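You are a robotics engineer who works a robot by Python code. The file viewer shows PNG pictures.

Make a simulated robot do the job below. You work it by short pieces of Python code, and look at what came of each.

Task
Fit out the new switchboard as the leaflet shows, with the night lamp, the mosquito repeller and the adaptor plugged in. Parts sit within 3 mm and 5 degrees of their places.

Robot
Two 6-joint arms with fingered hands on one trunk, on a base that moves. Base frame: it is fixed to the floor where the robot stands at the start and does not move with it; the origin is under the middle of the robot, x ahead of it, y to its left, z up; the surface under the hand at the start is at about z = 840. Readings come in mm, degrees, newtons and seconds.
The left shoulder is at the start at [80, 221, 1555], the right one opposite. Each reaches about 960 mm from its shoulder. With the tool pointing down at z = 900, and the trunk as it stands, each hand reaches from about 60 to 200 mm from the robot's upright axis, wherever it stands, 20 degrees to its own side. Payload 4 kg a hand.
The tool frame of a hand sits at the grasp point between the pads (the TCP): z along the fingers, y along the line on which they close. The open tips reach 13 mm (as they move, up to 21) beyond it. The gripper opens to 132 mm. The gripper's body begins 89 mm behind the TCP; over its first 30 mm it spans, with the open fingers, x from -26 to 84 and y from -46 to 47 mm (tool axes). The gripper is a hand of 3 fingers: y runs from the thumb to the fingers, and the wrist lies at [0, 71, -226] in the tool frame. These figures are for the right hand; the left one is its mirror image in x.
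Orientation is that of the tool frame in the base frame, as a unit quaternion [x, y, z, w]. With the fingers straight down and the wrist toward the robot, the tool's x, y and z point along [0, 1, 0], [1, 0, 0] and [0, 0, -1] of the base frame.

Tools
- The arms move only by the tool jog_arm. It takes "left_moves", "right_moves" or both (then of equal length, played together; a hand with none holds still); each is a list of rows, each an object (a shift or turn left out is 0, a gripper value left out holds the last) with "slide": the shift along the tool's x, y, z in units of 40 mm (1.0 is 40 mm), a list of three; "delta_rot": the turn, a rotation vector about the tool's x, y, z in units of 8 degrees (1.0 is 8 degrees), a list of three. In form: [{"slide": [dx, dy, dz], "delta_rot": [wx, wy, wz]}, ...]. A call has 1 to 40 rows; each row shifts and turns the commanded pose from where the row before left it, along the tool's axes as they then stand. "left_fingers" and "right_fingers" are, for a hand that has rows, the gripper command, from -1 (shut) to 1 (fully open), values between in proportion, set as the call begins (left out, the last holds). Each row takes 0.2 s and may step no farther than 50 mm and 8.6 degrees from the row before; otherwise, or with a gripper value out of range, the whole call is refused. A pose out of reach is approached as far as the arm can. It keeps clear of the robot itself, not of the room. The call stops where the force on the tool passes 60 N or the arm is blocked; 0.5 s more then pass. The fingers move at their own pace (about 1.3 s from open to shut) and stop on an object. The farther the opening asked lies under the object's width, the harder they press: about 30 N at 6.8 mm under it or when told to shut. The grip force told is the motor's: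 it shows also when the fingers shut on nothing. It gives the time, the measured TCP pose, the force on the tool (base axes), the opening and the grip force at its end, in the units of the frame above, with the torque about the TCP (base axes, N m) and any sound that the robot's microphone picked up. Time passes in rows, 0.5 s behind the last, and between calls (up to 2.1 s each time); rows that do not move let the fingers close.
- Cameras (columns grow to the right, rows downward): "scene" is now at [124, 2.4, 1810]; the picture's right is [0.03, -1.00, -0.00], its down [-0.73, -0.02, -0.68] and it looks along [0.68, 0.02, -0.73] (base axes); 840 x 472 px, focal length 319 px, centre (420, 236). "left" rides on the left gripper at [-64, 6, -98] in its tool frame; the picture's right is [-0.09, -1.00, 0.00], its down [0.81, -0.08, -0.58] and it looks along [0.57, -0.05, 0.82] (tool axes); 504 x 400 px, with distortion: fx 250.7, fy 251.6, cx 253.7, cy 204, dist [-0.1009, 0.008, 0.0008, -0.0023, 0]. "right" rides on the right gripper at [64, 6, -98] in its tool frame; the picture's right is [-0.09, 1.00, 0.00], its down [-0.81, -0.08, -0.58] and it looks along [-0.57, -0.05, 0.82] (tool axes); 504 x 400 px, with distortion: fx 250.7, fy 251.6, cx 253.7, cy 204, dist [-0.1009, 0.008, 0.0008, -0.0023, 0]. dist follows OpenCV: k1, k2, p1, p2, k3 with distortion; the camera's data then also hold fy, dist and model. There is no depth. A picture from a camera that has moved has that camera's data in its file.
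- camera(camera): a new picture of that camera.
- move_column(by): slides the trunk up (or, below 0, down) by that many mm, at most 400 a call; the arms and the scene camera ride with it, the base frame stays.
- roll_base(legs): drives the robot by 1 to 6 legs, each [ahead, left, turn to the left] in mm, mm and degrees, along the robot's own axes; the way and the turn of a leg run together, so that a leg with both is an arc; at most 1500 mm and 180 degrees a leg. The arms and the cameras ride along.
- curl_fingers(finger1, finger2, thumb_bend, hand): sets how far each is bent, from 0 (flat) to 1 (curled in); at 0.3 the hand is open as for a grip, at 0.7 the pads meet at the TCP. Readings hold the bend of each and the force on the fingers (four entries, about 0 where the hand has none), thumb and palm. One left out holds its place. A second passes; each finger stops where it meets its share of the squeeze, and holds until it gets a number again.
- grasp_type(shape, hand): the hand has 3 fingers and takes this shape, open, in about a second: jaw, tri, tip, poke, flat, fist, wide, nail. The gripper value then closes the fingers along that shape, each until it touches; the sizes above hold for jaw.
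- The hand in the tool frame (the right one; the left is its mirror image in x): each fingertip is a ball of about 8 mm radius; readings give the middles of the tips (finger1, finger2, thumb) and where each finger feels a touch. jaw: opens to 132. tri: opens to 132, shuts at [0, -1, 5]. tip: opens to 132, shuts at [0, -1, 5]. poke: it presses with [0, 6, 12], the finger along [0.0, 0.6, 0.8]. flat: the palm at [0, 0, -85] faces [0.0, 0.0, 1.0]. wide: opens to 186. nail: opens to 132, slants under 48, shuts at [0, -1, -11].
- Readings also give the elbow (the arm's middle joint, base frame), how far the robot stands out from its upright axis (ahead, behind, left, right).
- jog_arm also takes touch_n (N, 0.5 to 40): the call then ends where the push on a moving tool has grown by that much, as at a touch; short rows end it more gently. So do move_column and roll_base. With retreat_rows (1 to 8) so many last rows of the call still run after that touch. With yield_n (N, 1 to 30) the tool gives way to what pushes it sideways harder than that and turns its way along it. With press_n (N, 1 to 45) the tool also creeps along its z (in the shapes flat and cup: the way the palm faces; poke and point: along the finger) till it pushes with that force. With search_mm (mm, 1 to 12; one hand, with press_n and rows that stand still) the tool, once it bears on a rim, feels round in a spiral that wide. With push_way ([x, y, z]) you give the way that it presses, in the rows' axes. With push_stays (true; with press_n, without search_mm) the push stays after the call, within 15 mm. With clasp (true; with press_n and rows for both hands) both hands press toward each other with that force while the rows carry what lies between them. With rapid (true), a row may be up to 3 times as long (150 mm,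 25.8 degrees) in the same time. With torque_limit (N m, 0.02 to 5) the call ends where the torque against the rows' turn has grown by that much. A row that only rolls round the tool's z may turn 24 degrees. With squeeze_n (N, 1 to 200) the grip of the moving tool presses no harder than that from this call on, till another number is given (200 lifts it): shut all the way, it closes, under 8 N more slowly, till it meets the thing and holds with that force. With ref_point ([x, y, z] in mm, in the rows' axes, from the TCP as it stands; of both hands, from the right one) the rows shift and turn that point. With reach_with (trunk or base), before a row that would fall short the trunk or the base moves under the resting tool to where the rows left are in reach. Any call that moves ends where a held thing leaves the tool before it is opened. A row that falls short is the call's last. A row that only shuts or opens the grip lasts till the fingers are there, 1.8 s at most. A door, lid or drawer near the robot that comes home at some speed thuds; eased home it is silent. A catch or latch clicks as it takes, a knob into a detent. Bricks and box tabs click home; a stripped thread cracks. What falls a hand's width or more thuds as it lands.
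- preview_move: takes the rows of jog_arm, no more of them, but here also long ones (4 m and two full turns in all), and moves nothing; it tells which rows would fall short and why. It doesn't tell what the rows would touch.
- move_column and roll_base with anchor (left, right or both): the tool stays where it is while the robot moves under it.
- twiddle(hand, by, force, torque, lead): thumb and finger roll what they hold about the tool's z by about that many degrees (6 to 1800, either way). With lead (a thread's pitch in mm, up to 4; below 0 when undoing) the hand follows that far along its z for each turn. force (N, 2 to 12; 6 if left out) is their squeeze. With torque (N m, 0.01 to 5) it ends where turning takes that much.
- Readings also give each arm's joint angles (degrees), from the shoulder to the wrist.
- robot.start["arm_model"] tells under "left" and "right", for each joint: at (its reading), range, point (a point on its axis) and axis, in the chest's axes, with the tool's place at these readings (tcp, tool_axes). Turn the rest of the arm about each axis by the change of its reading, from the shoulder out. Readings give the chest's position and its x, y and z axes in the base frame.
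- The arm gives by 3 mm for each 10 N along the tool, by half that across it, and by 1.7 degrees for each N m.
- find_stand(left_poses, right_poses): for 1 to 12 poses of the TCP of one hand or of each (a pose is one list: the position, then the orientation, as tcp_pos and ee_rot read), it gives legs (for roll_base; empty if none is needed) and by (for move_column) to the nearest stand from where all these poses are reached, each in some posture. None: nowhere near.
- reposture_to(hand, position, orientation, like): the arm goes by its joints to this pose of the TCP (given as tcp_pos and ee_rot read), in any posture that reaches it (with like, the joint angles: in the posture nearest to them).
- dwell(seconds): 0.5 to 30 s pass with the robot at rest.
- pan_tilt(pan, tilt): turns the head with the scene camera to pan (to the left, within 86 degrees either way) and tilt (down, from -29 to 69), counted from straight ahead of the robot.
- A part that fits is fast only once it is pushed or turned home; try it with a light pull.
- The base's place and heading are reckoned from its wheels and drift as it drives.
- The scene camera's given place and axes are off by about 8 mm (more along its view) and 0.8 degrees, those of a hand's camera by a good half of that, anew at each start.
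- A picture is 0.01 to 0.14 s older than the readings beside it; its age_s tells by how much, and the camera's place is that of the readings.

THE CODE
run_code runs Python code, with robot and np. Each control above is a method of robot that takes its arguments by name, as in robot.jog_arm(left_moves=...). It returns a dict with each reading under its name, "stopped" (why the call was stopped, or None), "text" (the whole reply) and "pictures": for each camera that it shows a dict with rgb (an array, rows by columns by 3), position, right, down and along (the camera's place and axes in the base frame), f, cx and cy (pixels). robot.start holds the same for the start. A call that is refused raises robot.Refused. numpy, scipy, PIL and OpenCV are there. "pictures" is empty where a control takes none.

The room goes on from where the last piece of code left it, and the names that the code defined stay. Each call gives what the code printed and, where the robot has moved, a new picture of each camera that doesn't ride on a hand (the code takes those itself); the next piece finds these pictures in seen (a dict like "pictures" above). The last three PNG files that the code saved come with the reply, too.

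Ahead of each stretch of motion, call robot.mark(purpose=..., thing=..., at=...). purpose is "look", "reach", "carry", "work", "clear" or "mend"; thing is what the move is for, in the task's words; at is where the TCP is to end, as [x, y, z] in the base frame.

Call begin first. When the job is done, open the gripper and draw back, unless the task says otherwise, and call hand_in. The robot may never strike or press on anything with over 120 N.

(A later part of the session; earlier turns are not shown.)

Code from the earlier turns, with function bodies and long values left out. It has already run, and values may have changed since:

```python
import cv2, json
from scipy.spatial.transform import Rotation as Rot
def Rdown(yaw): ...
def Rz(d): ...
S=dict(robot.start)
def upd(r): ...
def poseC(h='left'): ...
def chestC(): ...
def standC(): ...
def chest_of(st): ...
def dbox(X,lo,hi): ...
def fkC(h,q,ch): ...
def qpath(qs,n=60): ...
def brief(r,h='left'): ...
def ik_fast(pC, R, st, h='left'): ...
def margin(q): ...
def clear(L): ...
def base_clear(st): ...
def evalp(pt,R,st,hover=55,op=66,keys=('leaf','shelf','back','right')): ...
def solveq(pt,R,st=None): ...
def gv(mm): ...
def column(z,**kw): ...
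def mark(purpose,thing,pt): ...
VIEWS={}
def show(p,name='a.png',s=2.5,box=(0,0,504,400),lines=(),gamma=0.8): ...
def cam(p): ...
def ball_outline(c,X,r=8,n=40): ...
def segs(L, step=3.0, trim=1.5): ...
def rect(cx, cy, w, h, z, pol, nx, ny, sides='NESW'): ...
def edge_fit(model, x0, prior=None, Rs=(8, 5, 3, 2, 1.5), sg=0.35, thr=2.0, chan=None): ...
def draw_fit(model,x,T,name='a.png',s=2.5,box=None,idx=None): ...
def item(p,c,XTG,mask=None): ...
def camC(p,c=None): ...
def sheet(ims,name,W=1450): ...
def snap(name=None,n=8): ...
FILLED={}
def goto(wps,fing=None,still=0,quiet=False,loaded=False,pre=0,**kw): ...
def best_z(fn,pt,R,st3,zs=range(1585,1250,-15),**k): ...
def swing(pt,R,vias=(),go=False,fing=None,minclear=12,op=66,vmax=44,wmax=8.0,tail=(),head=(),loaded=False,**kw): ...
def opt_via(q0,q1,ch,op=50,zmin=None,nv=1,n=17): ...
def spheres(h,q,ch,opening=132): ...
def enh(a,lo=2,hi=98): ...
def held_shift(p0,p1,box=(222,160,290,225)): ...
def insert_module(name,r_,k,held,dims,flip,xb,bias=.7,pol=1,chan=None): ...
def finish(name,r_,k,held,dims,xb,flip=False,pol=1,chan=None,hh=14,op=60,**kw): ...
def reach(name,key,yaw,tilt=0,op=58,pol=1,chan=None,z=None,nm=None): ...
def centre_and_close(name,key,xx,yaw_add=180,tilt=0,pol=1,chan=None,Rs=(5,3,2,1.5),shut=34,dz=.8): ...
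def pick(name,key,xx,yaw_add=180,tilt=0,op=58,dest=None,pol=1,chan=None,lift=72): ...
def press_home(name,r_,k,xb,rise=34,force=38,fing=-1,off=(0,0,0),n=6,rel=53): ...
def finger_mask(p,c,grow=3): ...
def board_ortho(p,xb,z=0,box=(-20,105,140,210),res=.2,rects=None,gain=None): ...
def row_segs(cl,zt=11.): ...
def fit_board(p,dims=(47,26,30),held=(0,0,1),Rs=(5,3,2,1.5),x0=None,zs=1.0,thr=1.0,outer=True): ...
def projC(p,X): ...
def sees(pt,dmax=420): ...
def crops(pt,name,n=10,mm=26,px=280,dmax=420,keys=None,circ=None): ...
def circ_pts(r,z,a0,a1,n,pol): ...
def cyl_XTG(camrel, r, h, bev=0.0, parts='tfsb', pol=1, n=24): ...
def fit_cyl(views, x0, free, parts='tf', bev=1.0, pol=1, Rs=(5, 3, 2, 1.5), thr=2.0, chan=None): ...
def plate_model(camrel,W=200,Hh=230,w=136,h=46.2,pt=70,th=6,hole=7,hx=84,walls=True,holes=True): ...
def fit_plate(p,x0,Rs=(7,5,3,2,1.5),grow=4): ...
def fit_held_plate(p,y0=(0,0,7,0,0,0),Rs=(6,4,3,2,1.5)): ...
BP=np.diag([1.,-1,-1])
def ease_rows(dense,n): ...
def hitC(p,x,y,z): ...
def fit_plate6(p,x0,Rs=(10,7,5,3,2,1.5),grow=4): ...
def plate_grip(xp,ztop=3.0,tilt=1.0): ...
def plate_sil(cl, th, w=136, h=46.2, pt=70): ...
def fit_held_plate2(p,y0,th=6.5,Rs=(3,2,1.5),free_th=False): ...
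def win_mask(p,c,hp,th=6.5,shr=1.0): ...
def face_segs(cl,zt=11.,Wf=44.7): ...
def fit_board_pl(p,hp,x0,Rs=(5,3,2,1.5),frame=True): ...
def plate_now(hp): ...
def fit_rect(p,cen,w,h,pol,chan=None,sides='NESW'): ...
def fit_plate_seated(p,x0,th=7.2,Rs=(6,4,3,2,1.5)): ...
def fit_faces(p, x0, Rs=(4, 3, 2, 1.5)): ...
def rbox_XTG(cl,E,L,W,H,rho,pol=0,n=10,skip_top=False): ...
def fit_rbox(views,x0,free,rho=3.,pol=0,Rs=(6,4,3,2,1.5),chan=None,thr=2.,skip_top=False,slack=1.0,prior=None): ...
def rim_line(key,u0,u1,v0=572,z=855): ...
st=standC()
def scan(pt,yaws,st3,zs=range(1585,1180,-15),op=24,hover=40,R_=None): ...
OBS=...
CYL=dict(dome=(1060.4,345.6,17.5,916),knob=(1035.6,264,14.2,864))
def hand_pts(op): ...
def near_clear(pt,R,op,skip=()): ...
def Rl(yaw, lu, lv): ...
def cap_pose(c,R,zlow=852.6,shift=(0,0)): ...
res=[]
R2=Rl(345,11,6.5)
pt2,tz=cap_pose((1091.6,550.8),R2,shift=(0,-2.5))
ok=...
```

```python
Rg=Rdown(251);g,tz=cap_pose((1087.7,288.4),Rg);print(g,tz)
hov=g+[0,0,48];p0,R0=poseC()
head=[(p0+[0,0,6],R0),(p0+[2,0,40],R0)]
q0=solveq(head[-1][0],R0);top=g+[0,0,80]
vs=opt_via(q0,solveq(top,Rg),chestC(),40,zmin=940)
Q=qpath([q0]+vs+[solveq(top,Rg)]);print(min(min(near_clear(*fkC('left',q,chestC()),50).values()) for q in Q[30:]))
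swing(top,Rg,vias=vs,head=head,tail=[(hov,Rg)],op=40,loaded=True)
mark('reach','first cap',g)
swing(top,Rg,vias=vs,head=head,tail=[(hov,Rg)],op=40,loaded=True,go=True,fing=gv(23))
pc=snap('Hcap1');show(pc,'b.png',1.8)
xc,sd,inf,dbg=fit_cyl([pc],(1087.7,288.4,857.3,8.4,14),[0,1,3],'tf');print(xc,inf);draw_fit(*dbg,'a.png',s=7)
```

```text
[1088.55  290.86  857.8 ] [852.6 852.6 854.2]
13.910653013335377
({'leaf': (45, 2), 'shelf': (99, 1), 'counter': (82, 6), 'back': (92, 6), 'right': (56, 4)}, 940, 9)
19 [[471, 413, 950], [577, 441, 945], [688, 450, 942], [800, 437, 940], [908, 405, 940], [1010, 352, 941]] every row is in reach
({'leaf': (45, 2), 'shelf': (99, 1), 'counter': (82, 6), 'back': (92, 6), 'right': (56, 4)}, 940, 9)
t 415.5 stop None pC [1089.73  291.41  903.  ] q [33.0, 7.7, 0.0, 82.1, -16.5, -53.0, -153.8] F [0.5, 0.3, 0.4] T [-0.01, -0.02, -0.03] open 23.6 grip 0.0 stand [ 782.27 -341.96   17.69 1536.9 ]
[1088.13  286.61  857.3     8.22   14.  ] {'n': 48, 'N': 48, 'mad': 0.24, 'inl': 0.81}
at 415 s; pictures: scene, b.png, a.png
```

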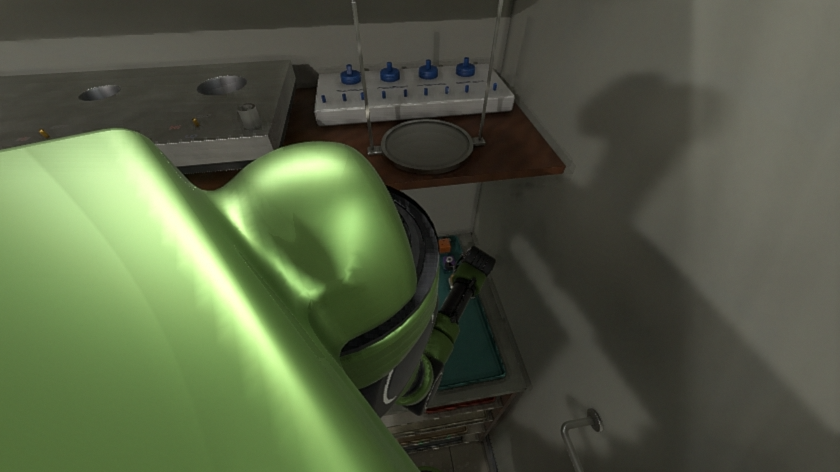

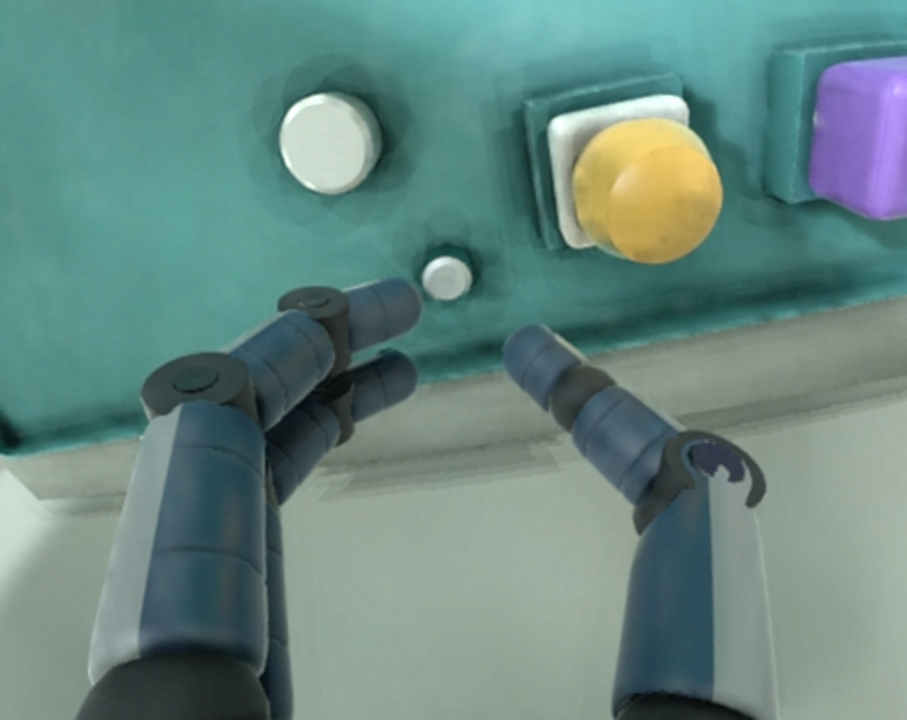

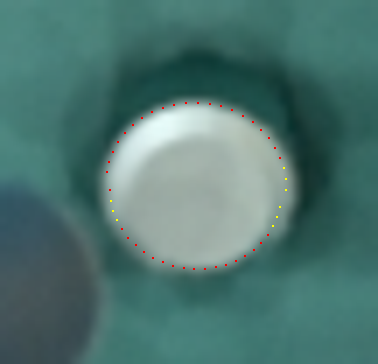

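```python
def cap_XTG(cl,r,b,h,parts='o'):
    az=np.degrees(np.arctan2(cl[1],cl[0]));out=[]
    if 'o' in parts: out.append(circ_pts(r,-b,az-115,az+115,30,1))
    if 'f' in parts: out.append(circ_pts(r-b*.5,-b*.3,az+140,az+220,8,1))
    if 'b' in parts: out.append(circ_pts(r,-h,az-60,az+60,14,0))
    return tuple(np.concatenate([o[i] for o in out]) for i in range(3))
def fit_cap(views,x0,free,parts='of',Rs=(5,3,2,1.5),b=1.8):
    x0=np.array(x0,float);cs=[cam(p) for p in views];mk=[finger_mask(p,c,1) for p,c in zip(views,cs)];cc=[camC(p,c) for p,c in zip(views,cs)]
    def model(y):
        x=x0.copy();x[free]=y;o=[]
        for p,c,m,c0 in zip(views,cs,mk,cc):
            X,T,G=cap_XTG(c0-x[:3],x[3],b,x[4],parts);o.append(item(p,c,(X+x[:3],T,G),m))
        return o
    y,sd,inf,T=edge_fit(model,x0[free],None,Rs);x=x0.copy();x[free]=y
    return x,sd,inf,(model,y,T)
xc,sd,inf,dbg=fit_cap([pc],(1088,286.6,857.6,8.6,14),[0,1,3]);print(xc,inf)
g,tz=cap_pose(xc[:2],Rg);print(g,sorted((round(v,1),k) for k,v in near_clear(g,Rg,23).items())[:3])
goto([(g+[0,0,30],Rg,1),(g+[0,0,18],Rg,1),(g+[0,0,14],Rg,1)],quiet=True)
p1=snap('Lcap1');x1,sd,inf,dbg=fit_cap([p1],xc,[0,1,3]);print(x1,inf,poseC()[0])
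draw_fit(*dbg,'a.png',s=5,box=(200,120,320,230))
```

```text
[1088.81  286.66  857.6     8.62   14.  ] {'n': 38, 'N': 38, 'mad': 0.08, 'inl': 0.87}
[1089.66  289.11  857.8 ] [(7.6, 'lampH'), (8.9, 'knob'), (12.7, 'lamp')]
[1087.3   287.5   857.6     8.48   14.  ] {'n': 38, 'N': 38, 'mad': 0.21, 'inl': 1.0} [1087.67  290.15  872.72]
at 416 s; pictures: scene, a.png
```

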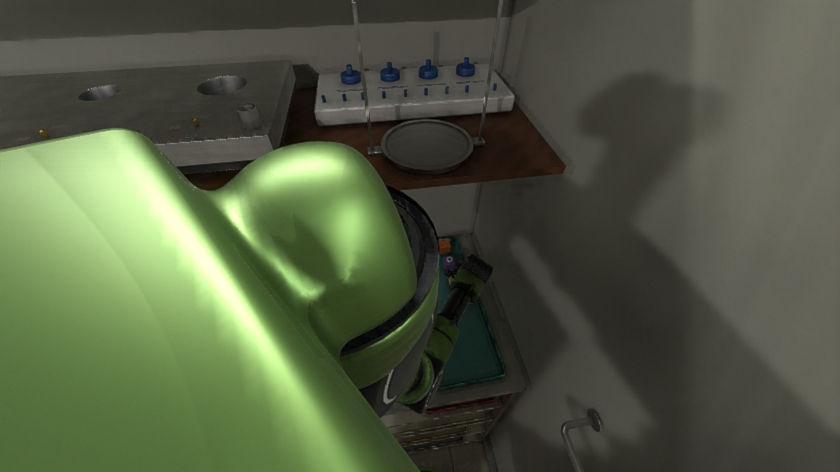

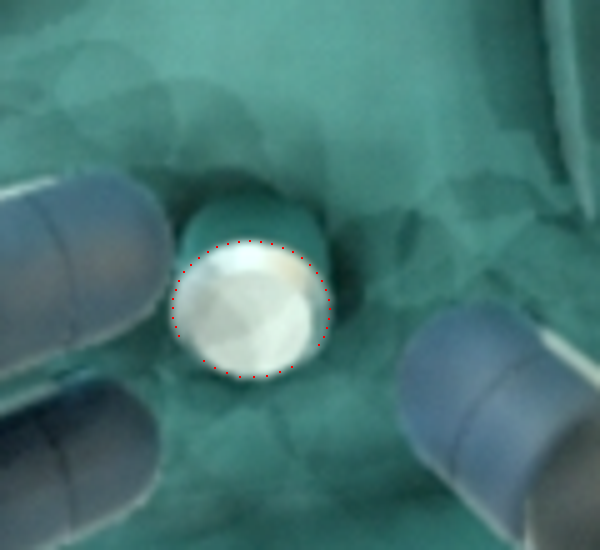

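```python
p,R=poseC();g=np.array([p[0],p[1],857.8])
r=goto([(g+[0,0,3.5],Rg,1),(g-[0,0,2],Rg,2)],touch_n=3)
print(S['left_fingertips'],S['left_finger forces'])
p2=snap('Lcap1b');x2,sd,inf,dbg=fit_cap([p2],x1,[0,1,3]);p,R=poseC();print(x2,inf,p,R.T@(x2[:3]-p))
i1=draw_fit(*dbg,None,s=5,box=(200,130,320,240))
r=upd(robot.jog_arm(left_moves=[dict(slide=[0,0,0])]*2,left_fingers=gv(0),squeeze_n=12,press_n=2));brief(r)
print(S['left_fingertips'],S['left_finger forces'])
p3=snap('Lcap1c');x3,sd,inf,dbg=fit_cap([p3],x2,[0,1,3]);p,R=poseC();print(x3,inf,p,R.T@(x3[:3]-p))
sheet(i1+draw_fit(*dbg,None,s=5,box=(200,130,320,240)),'a.png')
```

```text
t 418.0 stop stopped in row 3 (left hand): the force on the tool changed by as much as was asked; the commanded pose now lies on the row's line, as far along as the tool got pC [1088.73  291.17  858.9 ] q [33.1, 8.4, 0.0, 73.6, -18.5, -45.0, -151.2] F [-0.2, 0.8, 1.2] T [0.01, -0.01, -0.05] open 23.4 grip 0.0 stand [ 782.2  -341.89   17.69 1536.9 ]
  >> stopped in row 3 (left hand): the force on the tool changed by as much as was asked; the commanded pose now lies on the row's line, as far along as the tool got
[[-12.3, 19.2, 4.7], [11.7, 18.8, 4.9], [-0.2, -20.4, 4.3]] [0.0, 0.0, 0.0, 0.0, 0.4, 0.0]
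[1087.89  289.18  857.6     8.44   14.  ] {'n': 36, 'N': 38, 'mad': 0.21, 'inl': 0.94} [1088.24  292.18  858.78] [0.66 2.96 1.16]
t 420.1 stop None pC [1087.08  288.82  857.8 ] q [33.2, 8.3, 0.0, 73.4, -18.5, -44.8, -151.2] F [-0.1, 1.8, 1.1] T [-0.04, 0.0, -0.01] open 8.9 grip 11.8 stand [ 782.27 -341.96   17.69 1537.  ]
[[-11.9, 11.6, 5.0], [12.7, 11.9, 5.0], [0.0, -9.9, 3.4]] [5.7, 6.4, 0.0, 0.0, 10.6, 0.1]
[1088.19  287.34  857.6     7.88   14.  ] {'n': 17, 'N': 38, 'mad': 0.65, 'inl': 0.65} [1087.65  289.87  858.17] [1.35 2.21 0.56]
at 420 s; pictures: scene, a.png
```

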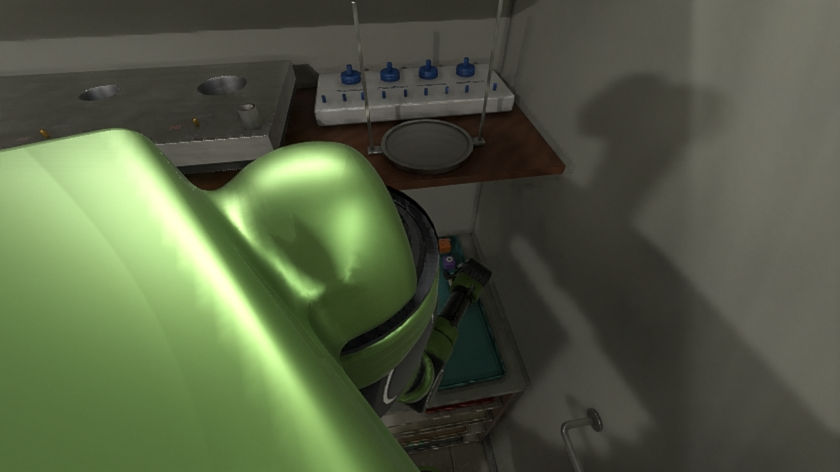

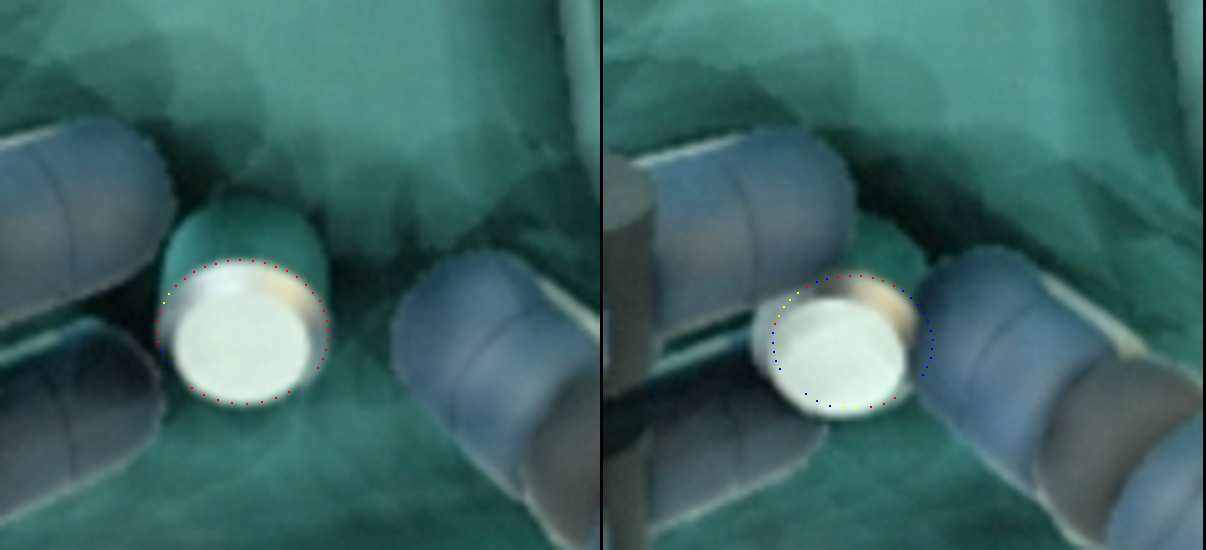

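```python
def blue_mask(p,grow=1):
    a=cv2.GaussianBlur(p['rgb'],(0,0),.8);m=((a[...,2]>a[...,1]*1.06)&(a[...,2]>a[...,0]*1.12)).astype(np.uint8)
    return cv2.dilate(m,np.ones((2*grow+1,2*grow+1),np.uint8))
def fit_cap5(p,y0,dims=(8.5,6.6,1.9,14.),free=(0,1,2,3,4),Rs=(4,3,2,1.5),pri=(3,3,1.,12,12,.5,.5,.5,2),foot=True,thr=1.2,mask=None,side=True):
    c=cam(p);s_=p['S'];R=Rot.from_quat(s_['left_ee_rot']).as_matrix();t=np.array(s_['left_tcp_pos']);mk=blue_mask(p) if mask is None else mask
    x0=np.r_[y0[:5],dims];free=list(free);ct=R.T@(c['position']-t)
    def model(y):
        x=x0.copy();x[free]=y;Mt=Rot.from_rotvec(np.radians([x[3],x[4],0])).as_matrix()@BP;cl=Mt.T@(ct-x[:3]);az=np.degrees(np.arctan2(cl[1],cl[0]));r,r1,b,h=x[5:]
        o=[circ_pts(r1,0,az,az+350,36,1),circ_pts(r,-b,az-110,az+110,22,1)]
        if foot: o.append(circ_pts(r,-h,az-80,az+80,22,0))
        if side:
          for sg in(1,-1):
            a=np.radians(az+sg*83);zz=np.linspace(-h+1,-b-1,7);o.append((np.c_[np.full(7,r*np.cos(a)),np.full(7,r*np.sin(a)),zz],np.tile([0,0,sg*1.],(7,1)),np.full(7,0)))
        X,T_,G=[np.concatenate([q[i] for q in o]) for i in range(3)];M=R@Mt
        return [(p,c,X@M.T+R@x[:3]+t,T_@M.T,G,mk)]
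    y,sd,inf,T=edge_fit(model,x0[free],lambda y:(y-x0[free])/np.array(pri)[free],Rs,thr=thr);x=x0.copy();x[free]=y
    return x,sd,inf,(model,y,T)
xa_,sd,inf,dbg=fit_cap5(p2,(.66,2.96,1.16,0,0),free=(0,1,5,6,7,8));print(xa_,sd,inf);i1=draw_fit(*dbg,None,s=9,box=(215,155,290,225))
CAPD=tuple(xa_[5:])
xb_,sd,inf,dbg=fit_cap5(p3,(1,3.5,.6,8,0),dims=CAPD);print(xb_,sd,inf);i2=draw_fit(*dbg,None,s=9,box=(215,155,290,225))
sheet(i1+i2,'a.png')
```

```text
[ 1.14  3.05  1.16  0.    0.    8.63  6.63  2.19 14.92] [0.05 0.03 0.04 0.03 0.15 0.2 ] {'n': 88, 'N': 94, 'mad': 0.1, 'inl': 0.98}
[ 1.44  3.8  -0.22  3.79  2.55  8.63  6.63  2.19 14.92] [0.22 0.04 0.34 0.68 0.51] {'n': 54, 'N': 94, 'mad': 0.07, 'inl': 1.0}
at 420 s; pictures: a.png
```

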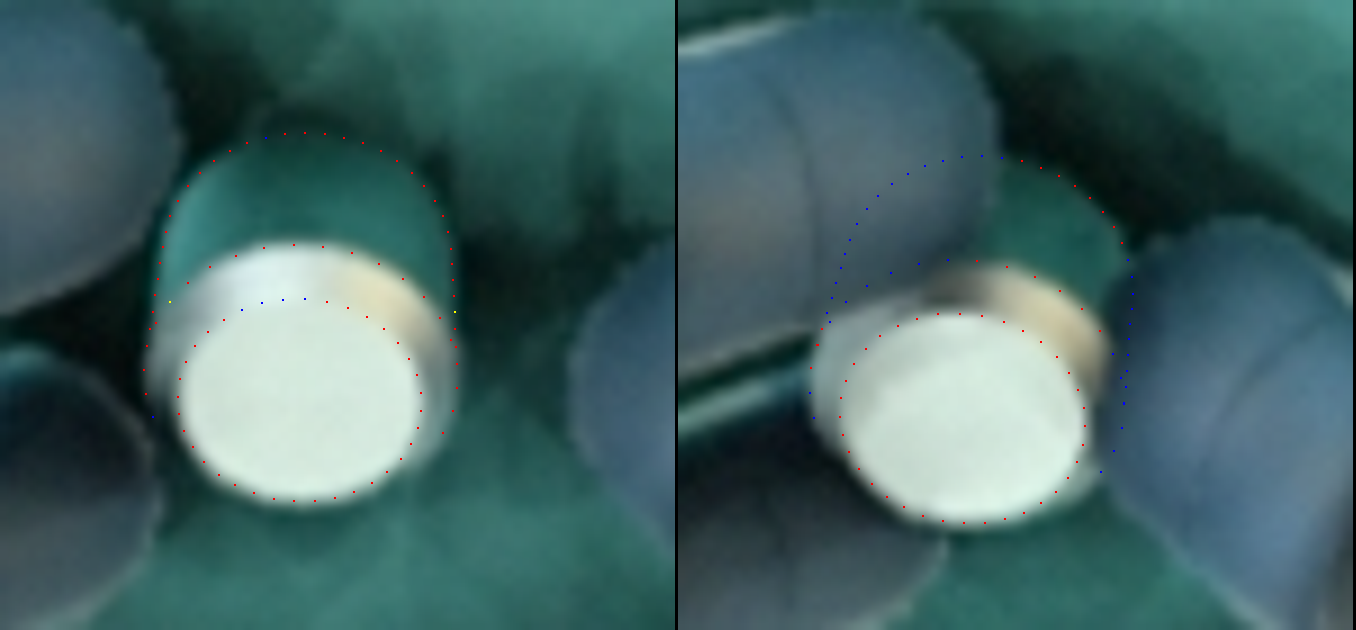

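```python
mark('carry','first cap',(466,330,910))
column(1580)
print(S['left_fingertips'],S['left_finger forces'])
p4=snap('Gcap1');hc,sd,inf,dbg=fit_cap5(p4,xb_,dims=CAPD);print(hc,sd,inf);draw_fit(*dbg,'a.png',s=9,box=(215,155,290,225))
def cap_tcp(top,yaw,hc):
    # tool pose that puts the held cap upright with its top centre at top
    Mt=Rot.from_rotvec(np.radians([hc[3],hc[4],0])).as_matrix();R=Rdown(yaw)@Mt.T
    return np.array(top)-R@hc[:3],R
for yw in (10,15,20,25,30,35):
    pt,R=cap_tcp((466,330,906.5),yw,hc);print(yw,evalp(pt,R,standC(),op=12,hover=35))
```

```text
t 421.3 stop None pC [1088.2   290.13  900.2 ] q [33.1, 8.4, 0.0, 73.2, -18.7, -44.7, -150.9] F [-0.9, -0.3, -0.8] T [0.03, -0.03, 0.0] open 8.8 grip 12.2 stand [ 782.27 -341.96   17.69 1578.2 ]
[[-11.9, 11.6, 5.0], [12.7, 11.9, 5.0], [0.0, -9.9, 3.4]] [5.3, 6.0, 0.0, 0.0, 10.2, 0.1]
[ 1.19  3.85 -0.43  3.83  2.58  8.63  6.63  2.19 14.92] [0.27 0.05 0.44 0.76 0.55] {'n': 54, 'N': 94, 'mad': 0.16, 'inl': 0.91}
10 None
15 None
20 None
25 None
30 None
35 None
at 421 s; pictures: scene, a.png
```

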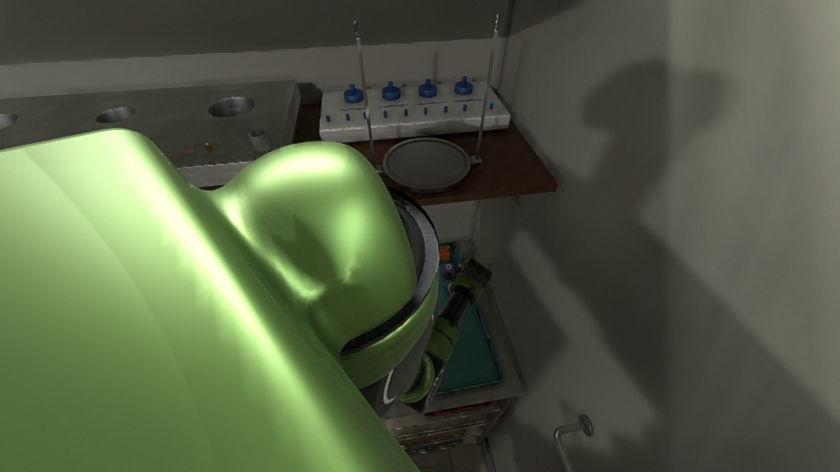

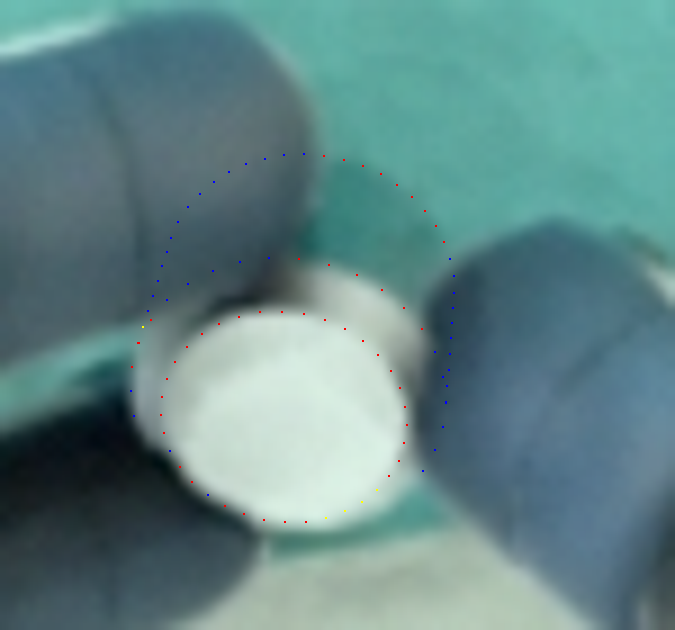

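```python
hc=(hc+xb_)/2
def ev(pt,R,st=None,op=12):
    st=standC() if st is None else st;q=ik_fast(pt,R,st)
    if q is None: return None
    c=clear(spheres('left',q,chest_of(st),op));return q.round(1).tolist(),round(margin(q),1),{k:c[k][0] for k in('leaf','back','shelf','right')}
for yw in (10,20,30,40):
    pt,R=cap_tcp((466,330,906.5),yw,hc);print(yw,ev(pt,R),ev(pt+[0,0,35],R))
```

```text
10 ([103.2, 28.8, 0.0, 44.5, -38.0, -66.3, -98.2], 3.8, {'leaf': 25, 'back': 187, 'shelf': 104, 'right': 357}) ([103.2, 26.0, 0.0, 55.2, -36.2, -72.6, -103.3], 3.8, {'leaf': 37, 'back': 187, 'shelf': 120, 'right': 355})
20 ([103.1, 31.3, 0.0, 40.2, -38.3, -70.9, -88.9], 3.9, {'leaf': 32, 'back': 179, 'shelf': 89, 'right': 358}) ([103.1, 28.0, 0.0, 52.0, -36.9, -77.6, -94.3], 3.9, {'leaf': 39, 'back': 179, 'shelf': 108, 'right': 356})
30 ([103.1, 34.2, 0.0, 35.1, -37.7, -74.9, -79.8], 3.9, {'leaf': 39, 'back': 171, 'shelf': 72, 'right': 359}) ([103.2, 30.2, 0.0, 48.4, -36.5, -82.3, -85.5], 3.8, {'leaf': 42, 'back': 171, 'shelf': 96, 'right': 357})
40 ([103.4, 37.7, 0.0, 28.7, -36.1, -78.1, -70.6], 3.6, {'leaf': 49, 'back': 165, 'shelf': 51, 'right': 361}) ([103.4, 32.4, 0.0, 44.6, -35.3, -86.6, -76.8], 3.6, {'leaf': 47, 'back': 165, 'shelf': 83, 'right': 359})
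at 421 s; pictures: none, as the robot has not moved
```

```python
pt,R=cap_tcp((466,330,932),18,hc);p0,R0=poseC()
head=[(p0+[0,-3,34],R0)]
vs=opt_via(solveq(*head[0]),solveq(pt+[0,0,12],R),chestC(),14,zmin=934)
Q=qpath([solveq(*head[0])]+vs+[solveq(pt+[0,0,12],R)]);print(min(min(near_clear(*fkC('left',q,chestC()),10).values()) for q in Q[:30]))
swing(pt+[0,0,12],R,vias=vs,head=head,tail=[(pt,R)],op=14)
```

```text
7.049370719437979
({'leaf': (43, 5), 'shelf': (111, 1), 'counter': (75, 6), 'back': (133, 6), 'right': (46, 4)}, 934, 4)
18 [[1094, 288, 935], [994, 349, 935], [886, 389, 934], [775, 405, 934], [665, 400, 935], [557, 373, 938]] every row is in reach
at 421 s; pictures: scene
```

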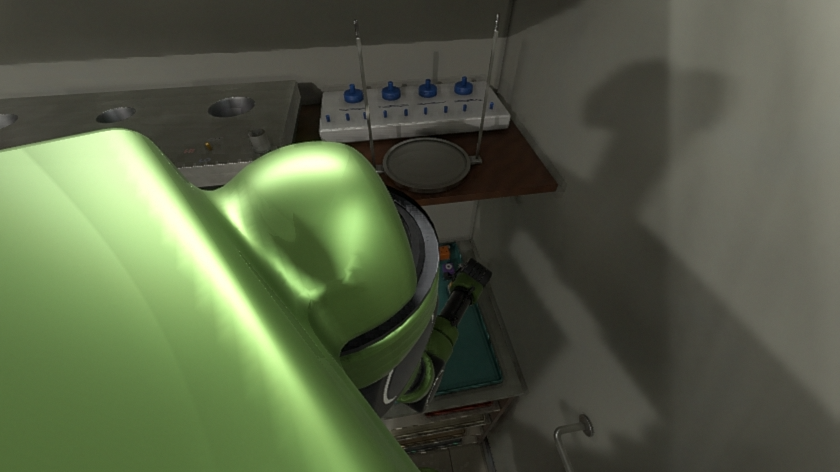

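```python
head=[(p0+[2,-4,56],R0)]
vs=opt_via(solveq(*head[0]),solveq(pt+[0,0,15],R),chestC(),14,zmin=950)
Q=qpath([solveq(*head[0])]+vs+[solveq(pt+[0,0,15],R)]);print(min(min(near_clear(*fkC('left',q,chestC()),10).values()) for q in Q[:30]))
mark('carry','first cap',(466,330,910))
swing(pt+[0,0,15],R,vias=vs,head=head,tail=[(pt,R)],op=14,go=True)
print(S['left_fingertips'],S['left_finger forces'])
pc=snap('Pc1');show(pc,'b.png',2.2)
y,sd,inf,dbg=fit_cap5(pc,hc,dims=CAPD);print(y,sd,inf);draw_fit(*dbg,'a.png',s=8,box=(205,125,300,225))
```

```text
32.97810208492774
({'leaf': (41, 5), 'shelf': (107, 3), 'counter': (88, 6), 'back': (120, 6), 'right': (44, 4)}, 946, 4)
t 426.4 stop None pC [459.96 326.93 930.6 ] q [104.3, 28.3, 0.0, 50.3, -36.9, -74.6, -96.1] F [0.4, -0.7, 0.5] T [0.0, 0.0, 0.0] open 7.3 grip 11.8 stand [ 782.2  -341.89   17.69 1578.3 ]
[[-12.0, 10.4, 4.4], [12.5, 11.6, 4.2], [0.3, -10.4, 4.3]] [4.9, 6.4, 0.0, 0.1, 9.1, 0.0]
[ 0.74  3.1  -1.81  3.54  4.29  8.63  6.63  2.19 14.92] [0.36 0.05 0.56 0.95 0.94] {'n': 36, 'N': 94, 'mad': 0.19, 'inl': 0.83}
at 426 s; pictures: scene, b.png, a.png
```

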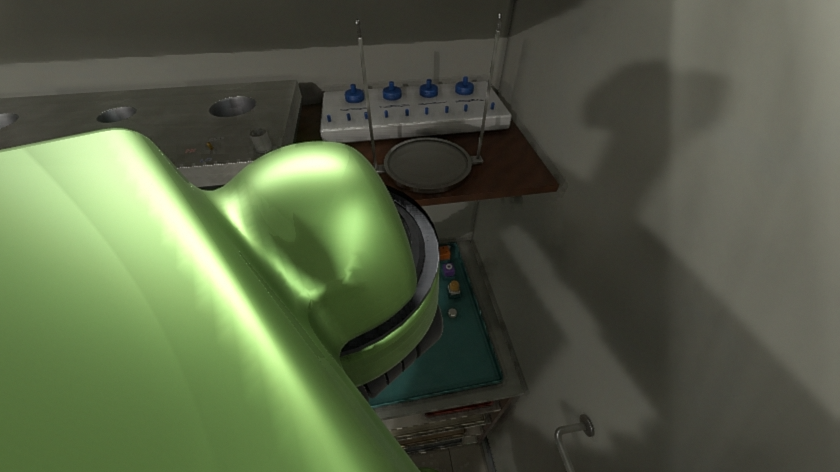

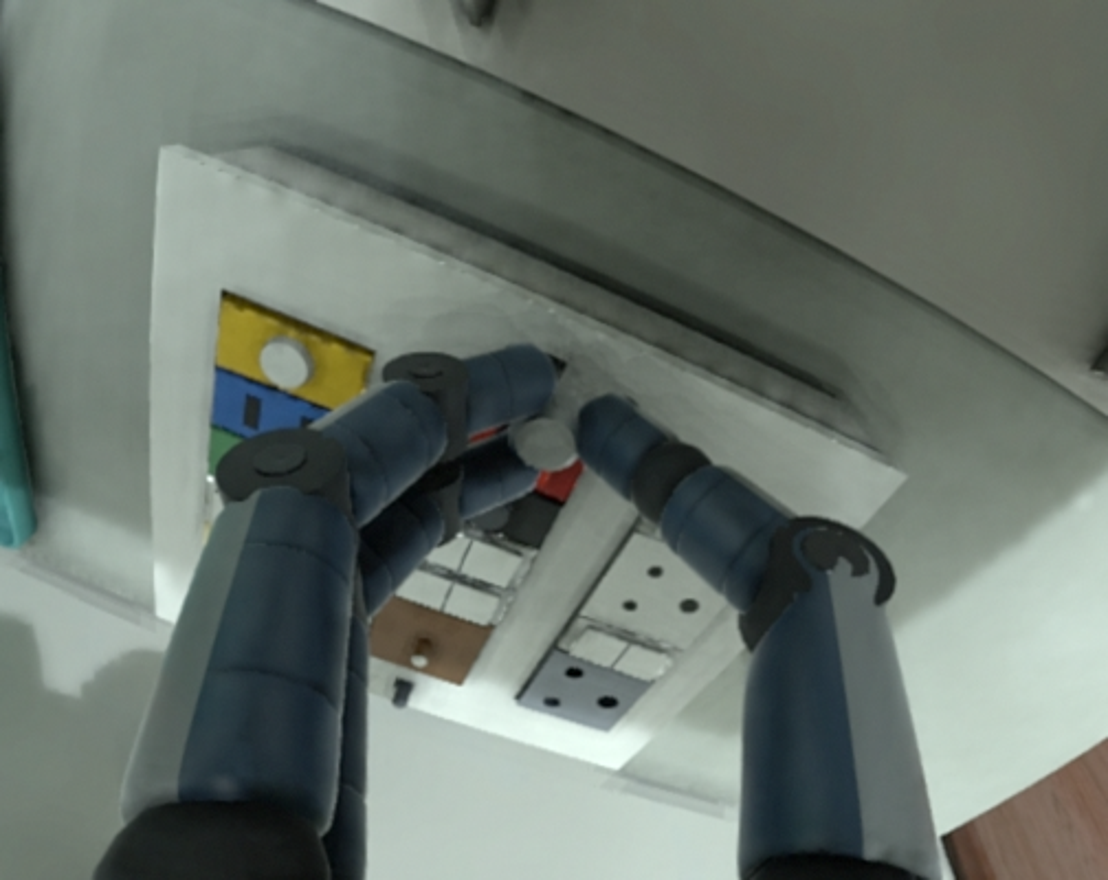

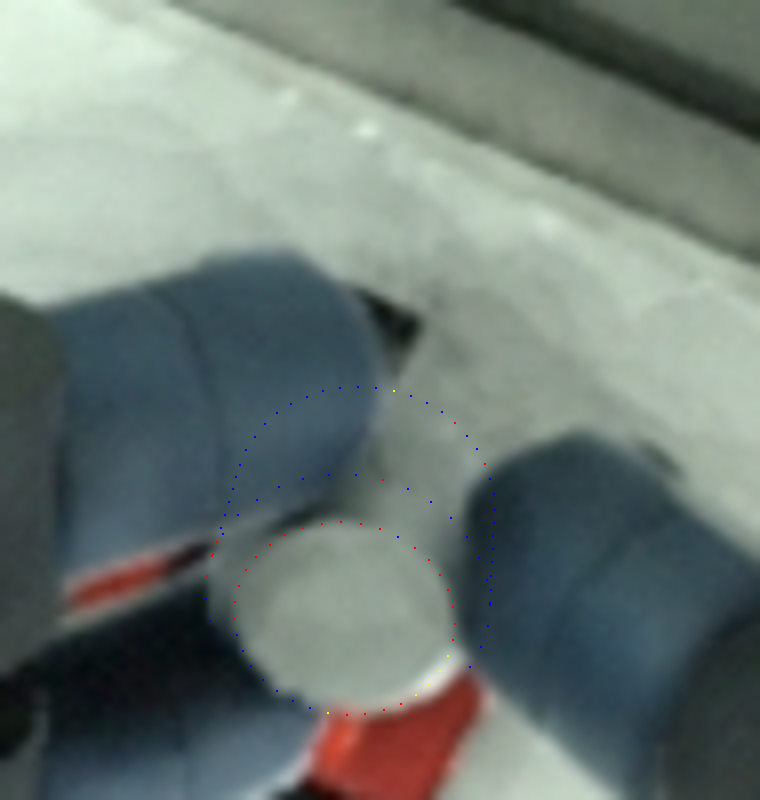

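```python
def fit_circle(p,cen,r,pol=-1,Rs=(5,3,2,1.5)):
    c=cam(p)
    def model(x):
        X,T,G=circ_pts(x[2],0,0,345,24,pol);return [item(p,c,(X+[x[0],x[1],cen[2]],T,G),finger_mask(p,c,1))]
    x,sd,inf,T=edge_fit(model,np.r_[cen[:2],r],None,Rs,thr=1.5);return x,inf
def rel(p,b,px,z):
    X=hitC(p,px[0],px[1],b[2]+z);return Rz(b[3]).T@(X-b[:3])
for key,pxs in (('Pl5',[(909,321),(973,372),(882,399),(821,547),(797,608),(359,565)]),('Pl6',[(929,334),(995,386),(897,418),(804,637)])):
    p=VIEWS[key];b,sd,inf,_=fit_faces(p,(465.9,414.3,883.3,0));print(key,b,inf)
    for x,y_ in pxs:
        X=hitC(p,x/2.4,y_/2.4,b[2]+11.1);x_,inf=fit_circle(p,X,2.7);print('   ',(Rz(b[3]).T@(np.r_[x_[:2],X[2]]-b[:3])).round(2),x_[2].round(2),inf)
for key in ('out20','out21','out22','hov','pre','out24','out13','out14'):
    p=VIEWS[key];F0=dict(FILLED)
    if key in ('out24','out13','out14','out22'):
        for k_ in list(FILLED):
            if k_[0]>0: FILLED.pop(k_)
    try: b,sd,inf,_=fit_board(p,dims=(47,25,30) if key in('hov','pre') else None,Rs=(6,4,3,2,1.5))
    finally: FILLED.clear();FILLED.update(F0)
    o=[]
    for nm,(du,dv,r_) in dict(wL=(-63,-31.5,2.5),wN=(-63,-13.5,2.5),wE=(-80,-22.5,3.3),gL=(-62,35,2.9),gN=(-62,55,2.9),gE=(-81,45,3.8),bL=(70,36,2.4),bN=(70,54,2.4)).items():
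        if nm[0]=='b' and key in('out13','out14'): continue
        try:
            x_,inf2=fit_circle(p,b[:3]+Rz(b[3])@[du,dv,11.1],r_)
            if inf2['n']>=20 and inf2['inl']>.9: o.append((nm,(Rz(b[3]).T@(np.r_[x_[:2],0]-b[:3]))[:2].round(1).tolist(),round(x_[2],1)))
        except Exception as e: pass
    print(key,inf['inl'],o)
```

```text
Pl5 [465.87 414.29 883.29  -0.13] {'n': 136, 'N': 140, 'mad': 0.24, 'inl': 0.97}
    [-61.75 -32.12  11.1 ] 2.7 {'n': 24, 'N': 24, 'mad': 0.03, 'inl': 1.0}
    [-80.88 -22.65  11.1 ] 3.71 {'n': 24, 'N': 24, 'mad': 0.06, 'inl': 1.0}
    [-61.79 -13.07  11.1 ] 2.64 {'n': 24, 'N': 24, 'mad': 0.05, 'inl': 1.0}
    [-60.24  32.95  11.1 ] 3.84 {'n': 24, 'N': 24, 'mad': 0.08, 'inl': 1.0}
    [-60.31  56.95  11.1 ] 3.57 {'n': 24, 'N': 24, 'mad': 0.08, 'inl': 1.0}
    [70.6 54.6 11.1] 2.64 {'n': 24, 'N': 24, 'mad': 0.06, 'inl': 1.0}
Pl6 [465.82 414.31 883.32  -0.08] {'n': 128, 'N': 140, 'mad': 0.27, 'inl': 0.91}
    [-61.9  -32.33  11.1 ] 2.74 {'n': 24, 'N': 24, 'mad': 0.04, 'inl': 1.0}
    [-80.98 -22.89  11.1 ] 3.7 {'n': 24, 'N': 24, 'mad': 0.05, 'inl': 1.0}
    [-61.93 -13.25  11.1 ] 2.71 {'n': 24, 'N': 24, 'mad': 0.02, 'inl': 1.0}
    [-60.47  56.66  11.1 ] 3.67 {'n': 24, 'N': 24, 'mad': 0.07, 'inl': 1.0}
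out20 0.93 [('wL', [-62.1, -32.4], np.float64(2.4)), ('wN', [-62.1, -13.5], np.float64(2.4)), ('wE', [-81.1, -23.0], np.float64(3.4)), ('bL', [69.9, 34.9], np.float64(2.5)), ('bN', [70.0, 53.7], np.float64(2.4))]
out21 0.95 [('wL', [-62.2, -32.5], np.float64(2.5)), ('wN', [-62.3, -13.4], np.float64(2.4)), ('wE', [-81.3, -23.0], np.float64(3.5)), ('bL', [69.8, 34.9], np.float64(2.6)), ('bN', [70.1, 53.9], np.float64(2.4))]
out22 0.76 [('wL', [-62.0, -31.9], np.float64(2.5)), ('wN', [-61.9, -12.9], np.float64(2.5)), ('wE', [-81.0, -22.4], np.float64(3.5)), ('gL', [-60.2, 33.1], np.float64(3.6)), ('gE', [-81.3, 45.0], np.float64(4.4)), ('bL', [70.2, 35.4], np.float64(2.6)), ('bN', [70.3, 54.2], np.float64(2.5))]
hov 0.97 [('wL', [-62.3, -32.0], np.float64(2.5)), ('wN', [-62.3, -12.9], np.float64(2.4)), ('wE', [-81.4, -22.4], np.float64(3.5)), ('bL', [69.9, 35.4], np.float64(2.6)), ('bN', [70.2, 54.2], np.float64(2.5))]
pre 0.95 [('wL', [-62.1, -32.1], np.float64(2.5)), ('wN', [-62.1, -13.1], np.float64(2.5)), ('wE', [-81.1, -22.5], np.float64(3.5)), ('bL', [70.0, 35.2], np.float64(2.5)), ('bN', [70.1, 54.2], np.float64(2.4))]
out24 0.78 [('wL', [-62.1, -32.1], np.float64(2.6)), ('wN', [-62.0, -13.1], np.float64(2.6)), ('wE', [-81.1, -22.6], np.float64(3.6)), ('gL', [-60.3, 32.8], np.float64(3.7)), ('gN', [-60.2, 56.8], np.float64(3.6)), ('gE', [-81.3, 44.8], np.float64(4.5)), ('bL', [70.2, 35.3], np.float64(2.7)), ('bN', [70.3, 54.1], np.float64(2.7))]
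out13 0.93 [('wL', [-62.0, -32.1], np.float64(2.6)), ('wN', [-62.1, -13.0], np.float64(2.6)), ('wE', [-81.1, -22.6], np.float64(3.6)), ('gL', [-60.5, 33.0], np.float64(3.7)), ('gE', [-81.5, 45.0], np.float64(4.5))]
out14 0.88 [('wL', [-61.3, -32.4], np.float64(2.7)), ('wN', [-61.3, -13.0], np.float64(2.7)), ('wE', [-80.6, -22.7], np.float64(3.7)), ('gL', [-59.7, 33.9], np.float64(3.8)), ('gN', [-59.5, 58.4], np.float64(3.7)), ('gE', [-81.0, 46.0], np.float64(4.6))]
at 426 s; pictures: none, as the robot has not moved
```

```python
MARKS=dict(wL=(-62.05,-32.1,11.1,2.6,-1),wN=(-62.05,-13.05,11.1,2.6,-1),wE=(-81.1,-22.55,11.1,3.6,-1),gL=(-60.3,33,11.1,3.7,-1),gN=(-60.3,56.9,11.1,3.65,-1),gE=(-81.3,45,11.1,4.5,-1),
 bL=(70.1,35.3,11.1,2.6,-1),bN=(70.1,54.3,11.1,2.6,-1),bell=(70,-56.25,15,7,1),fuse=(0,-33.75,15,7,1))
PLO=np.array([.6,-.3,8.1]);GONE=set()
def fit_done(p,x0,Rs=(7,5,3,2,1.5),extra=None,skip=(),plate=True,grow=3,thr=1.2):
    c=cam(p);mk=finger_mask(p,c,grow);x0=np.array(x0,float)
    if extra is not None: mk=mk|extra
    cl=Rz(x0[3]).T@(camC(p)-x0[:3]);out=[]
    for k,(du,dv,z,r_,pol) in MARKS.items():
        if k in skip or k in GONE: continue
        a=circ_pts(r_,z,0,345,16,pol);out.append((a[0]+[du,dv,0],a[1],a[2]))
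    L=[]
    for s_ in(-1,1): L+=rect(70+s_*9,-33.75,5.2,12.4,11.2,-1,3,6)
    L+=rect(0,-56.25,25.8,13.8,13,1,8,4)
    if cl[0]<90: L+=rect(70,-33,44.6,64,11,-1,4,14,'E')
    if cl[1]<60: L+=rect(0,45,42,44.4,11,-1,8,4,'N')+rect(-70,45,42,44.4,11,-1,8,4,'N')
    out.append(segs(L));A_=[np.concatenate([o[i] for o in out]) for i in range(3)]
    Lp=[]
    for k,vis in dict(S=cl[1]<-100,N=cl[1]>100,W=cl[0]<-115,E=cl[0]>115).items():
        if not vis: Lp+=rect(0,0,230,200,0,0,16,16,k)
    B_=segs(Lp)
    def model(x):
        M=Rz(x[3]);X=np.r_[A_[0],B_[0]+PLO+[x[4],x[5],0]] if plate else A_[0];T_=np.r_[A_[1],B_[1]] if plate else A_[1];G=np.r_[A_[2],B_[2]] if plate else A_[2]
        return [item(p,c,(X@M.T+x[:3],T_@M.T,G),mk)]
    xi=np.r_[x0[:4],0,0]
    x,sd,inf,T=edge_fit(model,xi,lambda x:(x-xi)/[5,5,2,.5,.15,.15],Rs,thr=thr);return x[:4],sd[:4],inf,(model,x,T)
def cap_mask(p,hc,r=11.):
    c=cam(p);s_=p['S'];R=Rot.from_quat(s_['left_ee_rot']).as_matrix();t=np.array(s_['left_tcp_pos']);m=np.zeros((400,504),np.uint8)
    for z in (2,7,13): cv2.fillConvexPoly(m,ball_outline(c,R@(hc[:3]+[0,0,z])+t,r,20).round().astype(np.int32),1)
    return m
xb,sd,inf,dbg=fit_done(pc,(466,414,883.5,0),extra=cap_mask(pc,y));print(xb,sd,inf);draw_fit(*dbg,'a.png',s=2.6,box=(40,40,440,370))
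def cap_bottom(hc,h=15.):
    Mt=Rot.from_rotvec(np.radians([hc[3],hc[4],0])).as_matrix();return hc[:3]+Mt@[0,0,h]
p,R=poseC();stud=xb[:3]+Rz(xb[3])@[0,-84,19]
for h_ in (hc,y): print(cap_bottom(h_),p+R@cap_bottom(h_)-stud)
print(projC(pc,xb[:3]+Rz(xb[3])@[0,84,19])*2.2,projC(pc,xb[:3]+PLO+Rz(xb[3])@[-4,-88,0])*2.2)
```

```text
[466.89 413.12 883.99  -0.2 ] [0.04 0.09 0.06 0.04] {'n': 179, 'N': 298, 'mad': 0.19, 'inl': 1.0}
[ 1.98  2.83 14.63] [-1.8  -0.78 13.19]
[ 1.86  2.18 13.11] [-2.51 -1.07 14.65]
[[397.3  706.11]] [[565.97 361.13]]
at 426 s; pictures: a.png
```

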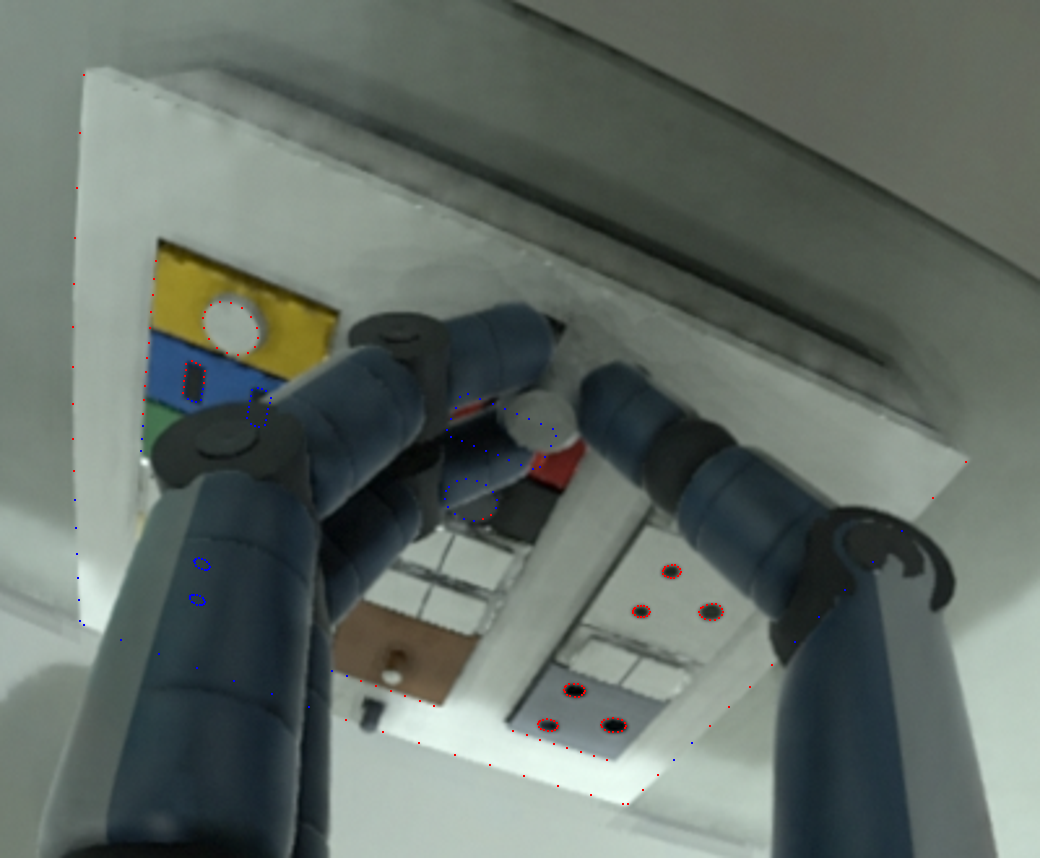

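```python
hc=np.array([.8,3.15,-1.1,3.7,3.5])
def cap_goal(tip,dz,yaw,hc,bias=0.):
    Mt=Rot.from_rotvec(np.radians([hc[3],hc[4],0])).as_matrix();R=Rdown(yaw)@Mt.T
    return tip+[0,0,dz]-R@(cap_bottom(hc)-[bias,0,0]),R
pt,R=cap_goal(stud,3.5,18,hc,.2);p,_=poseC();print(pt-p)
r=goto([(np.r_[pt[:2],p[2]-2],R,1),(pt,R,3)],touch_n=5)
pc=snap('Pc1b');y,sd,inf,dbg=fit_cap5(pc,hc,dims=CAPD,pri=(1,1,.6,2,2,.5,.5,.5,2));print(y,sd,inf);draw_fit(*dbg,'a.png',s=8,box=(205,125,300,225))
xb,sd,inf,dbg=fit_done(pc,xb,extra=cap_mask(pc,y),Rs=(4,3,2,1.5));print(xb,sd,inf)
p,R=poseC();stud=xb[:3]+Rz(xb[3])@[0,-84,19]
for h_ in (hc,y): print(cap_bottom(h_),p+R@cap_bottom(h_)-stud)
print(S['left_fingertips'])
```

```text
[  2.35   1.63 -10.42]
t 427.8 stop None pC [464.35 327.05 919.2 ] q [103.8, 30.1, 0.0, 45.2, -37.7, -73.0, -93.4] F [0.4, 0.0, 0.1] T [-0.01, 0.02, -0.01] open 8.1 grip 11.7 stand [ 782.27 -341.96   17.69 1578.3 ]
[ 0.84  2.75 -1.48  1.71  4.53  8.63  6.63  2.19 14.92] [0.27 0.05 0.42 0.79 0.65] {'n': 42, 'N': 94, 'mad': 0.19, 'inl': 0.86}
[466.84 413.5  884.03  -0.22] [0.04 0.09 0.06 0.04] {'n': 182, 'N': 298, 'mad': 0.19, 'inl': 0.98}
[ 1.72  2.18 13.84] [0.13 1.28 2.42]
[ 2.03  2.31 13.47] [0.12 1.63 2.78]
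[[-12.0, 10.4, 4.4], [12.0, 10.7, 3.9], [0.3, -10.4, 4.3]]
at 428 s; pictures: scene, a.png
```

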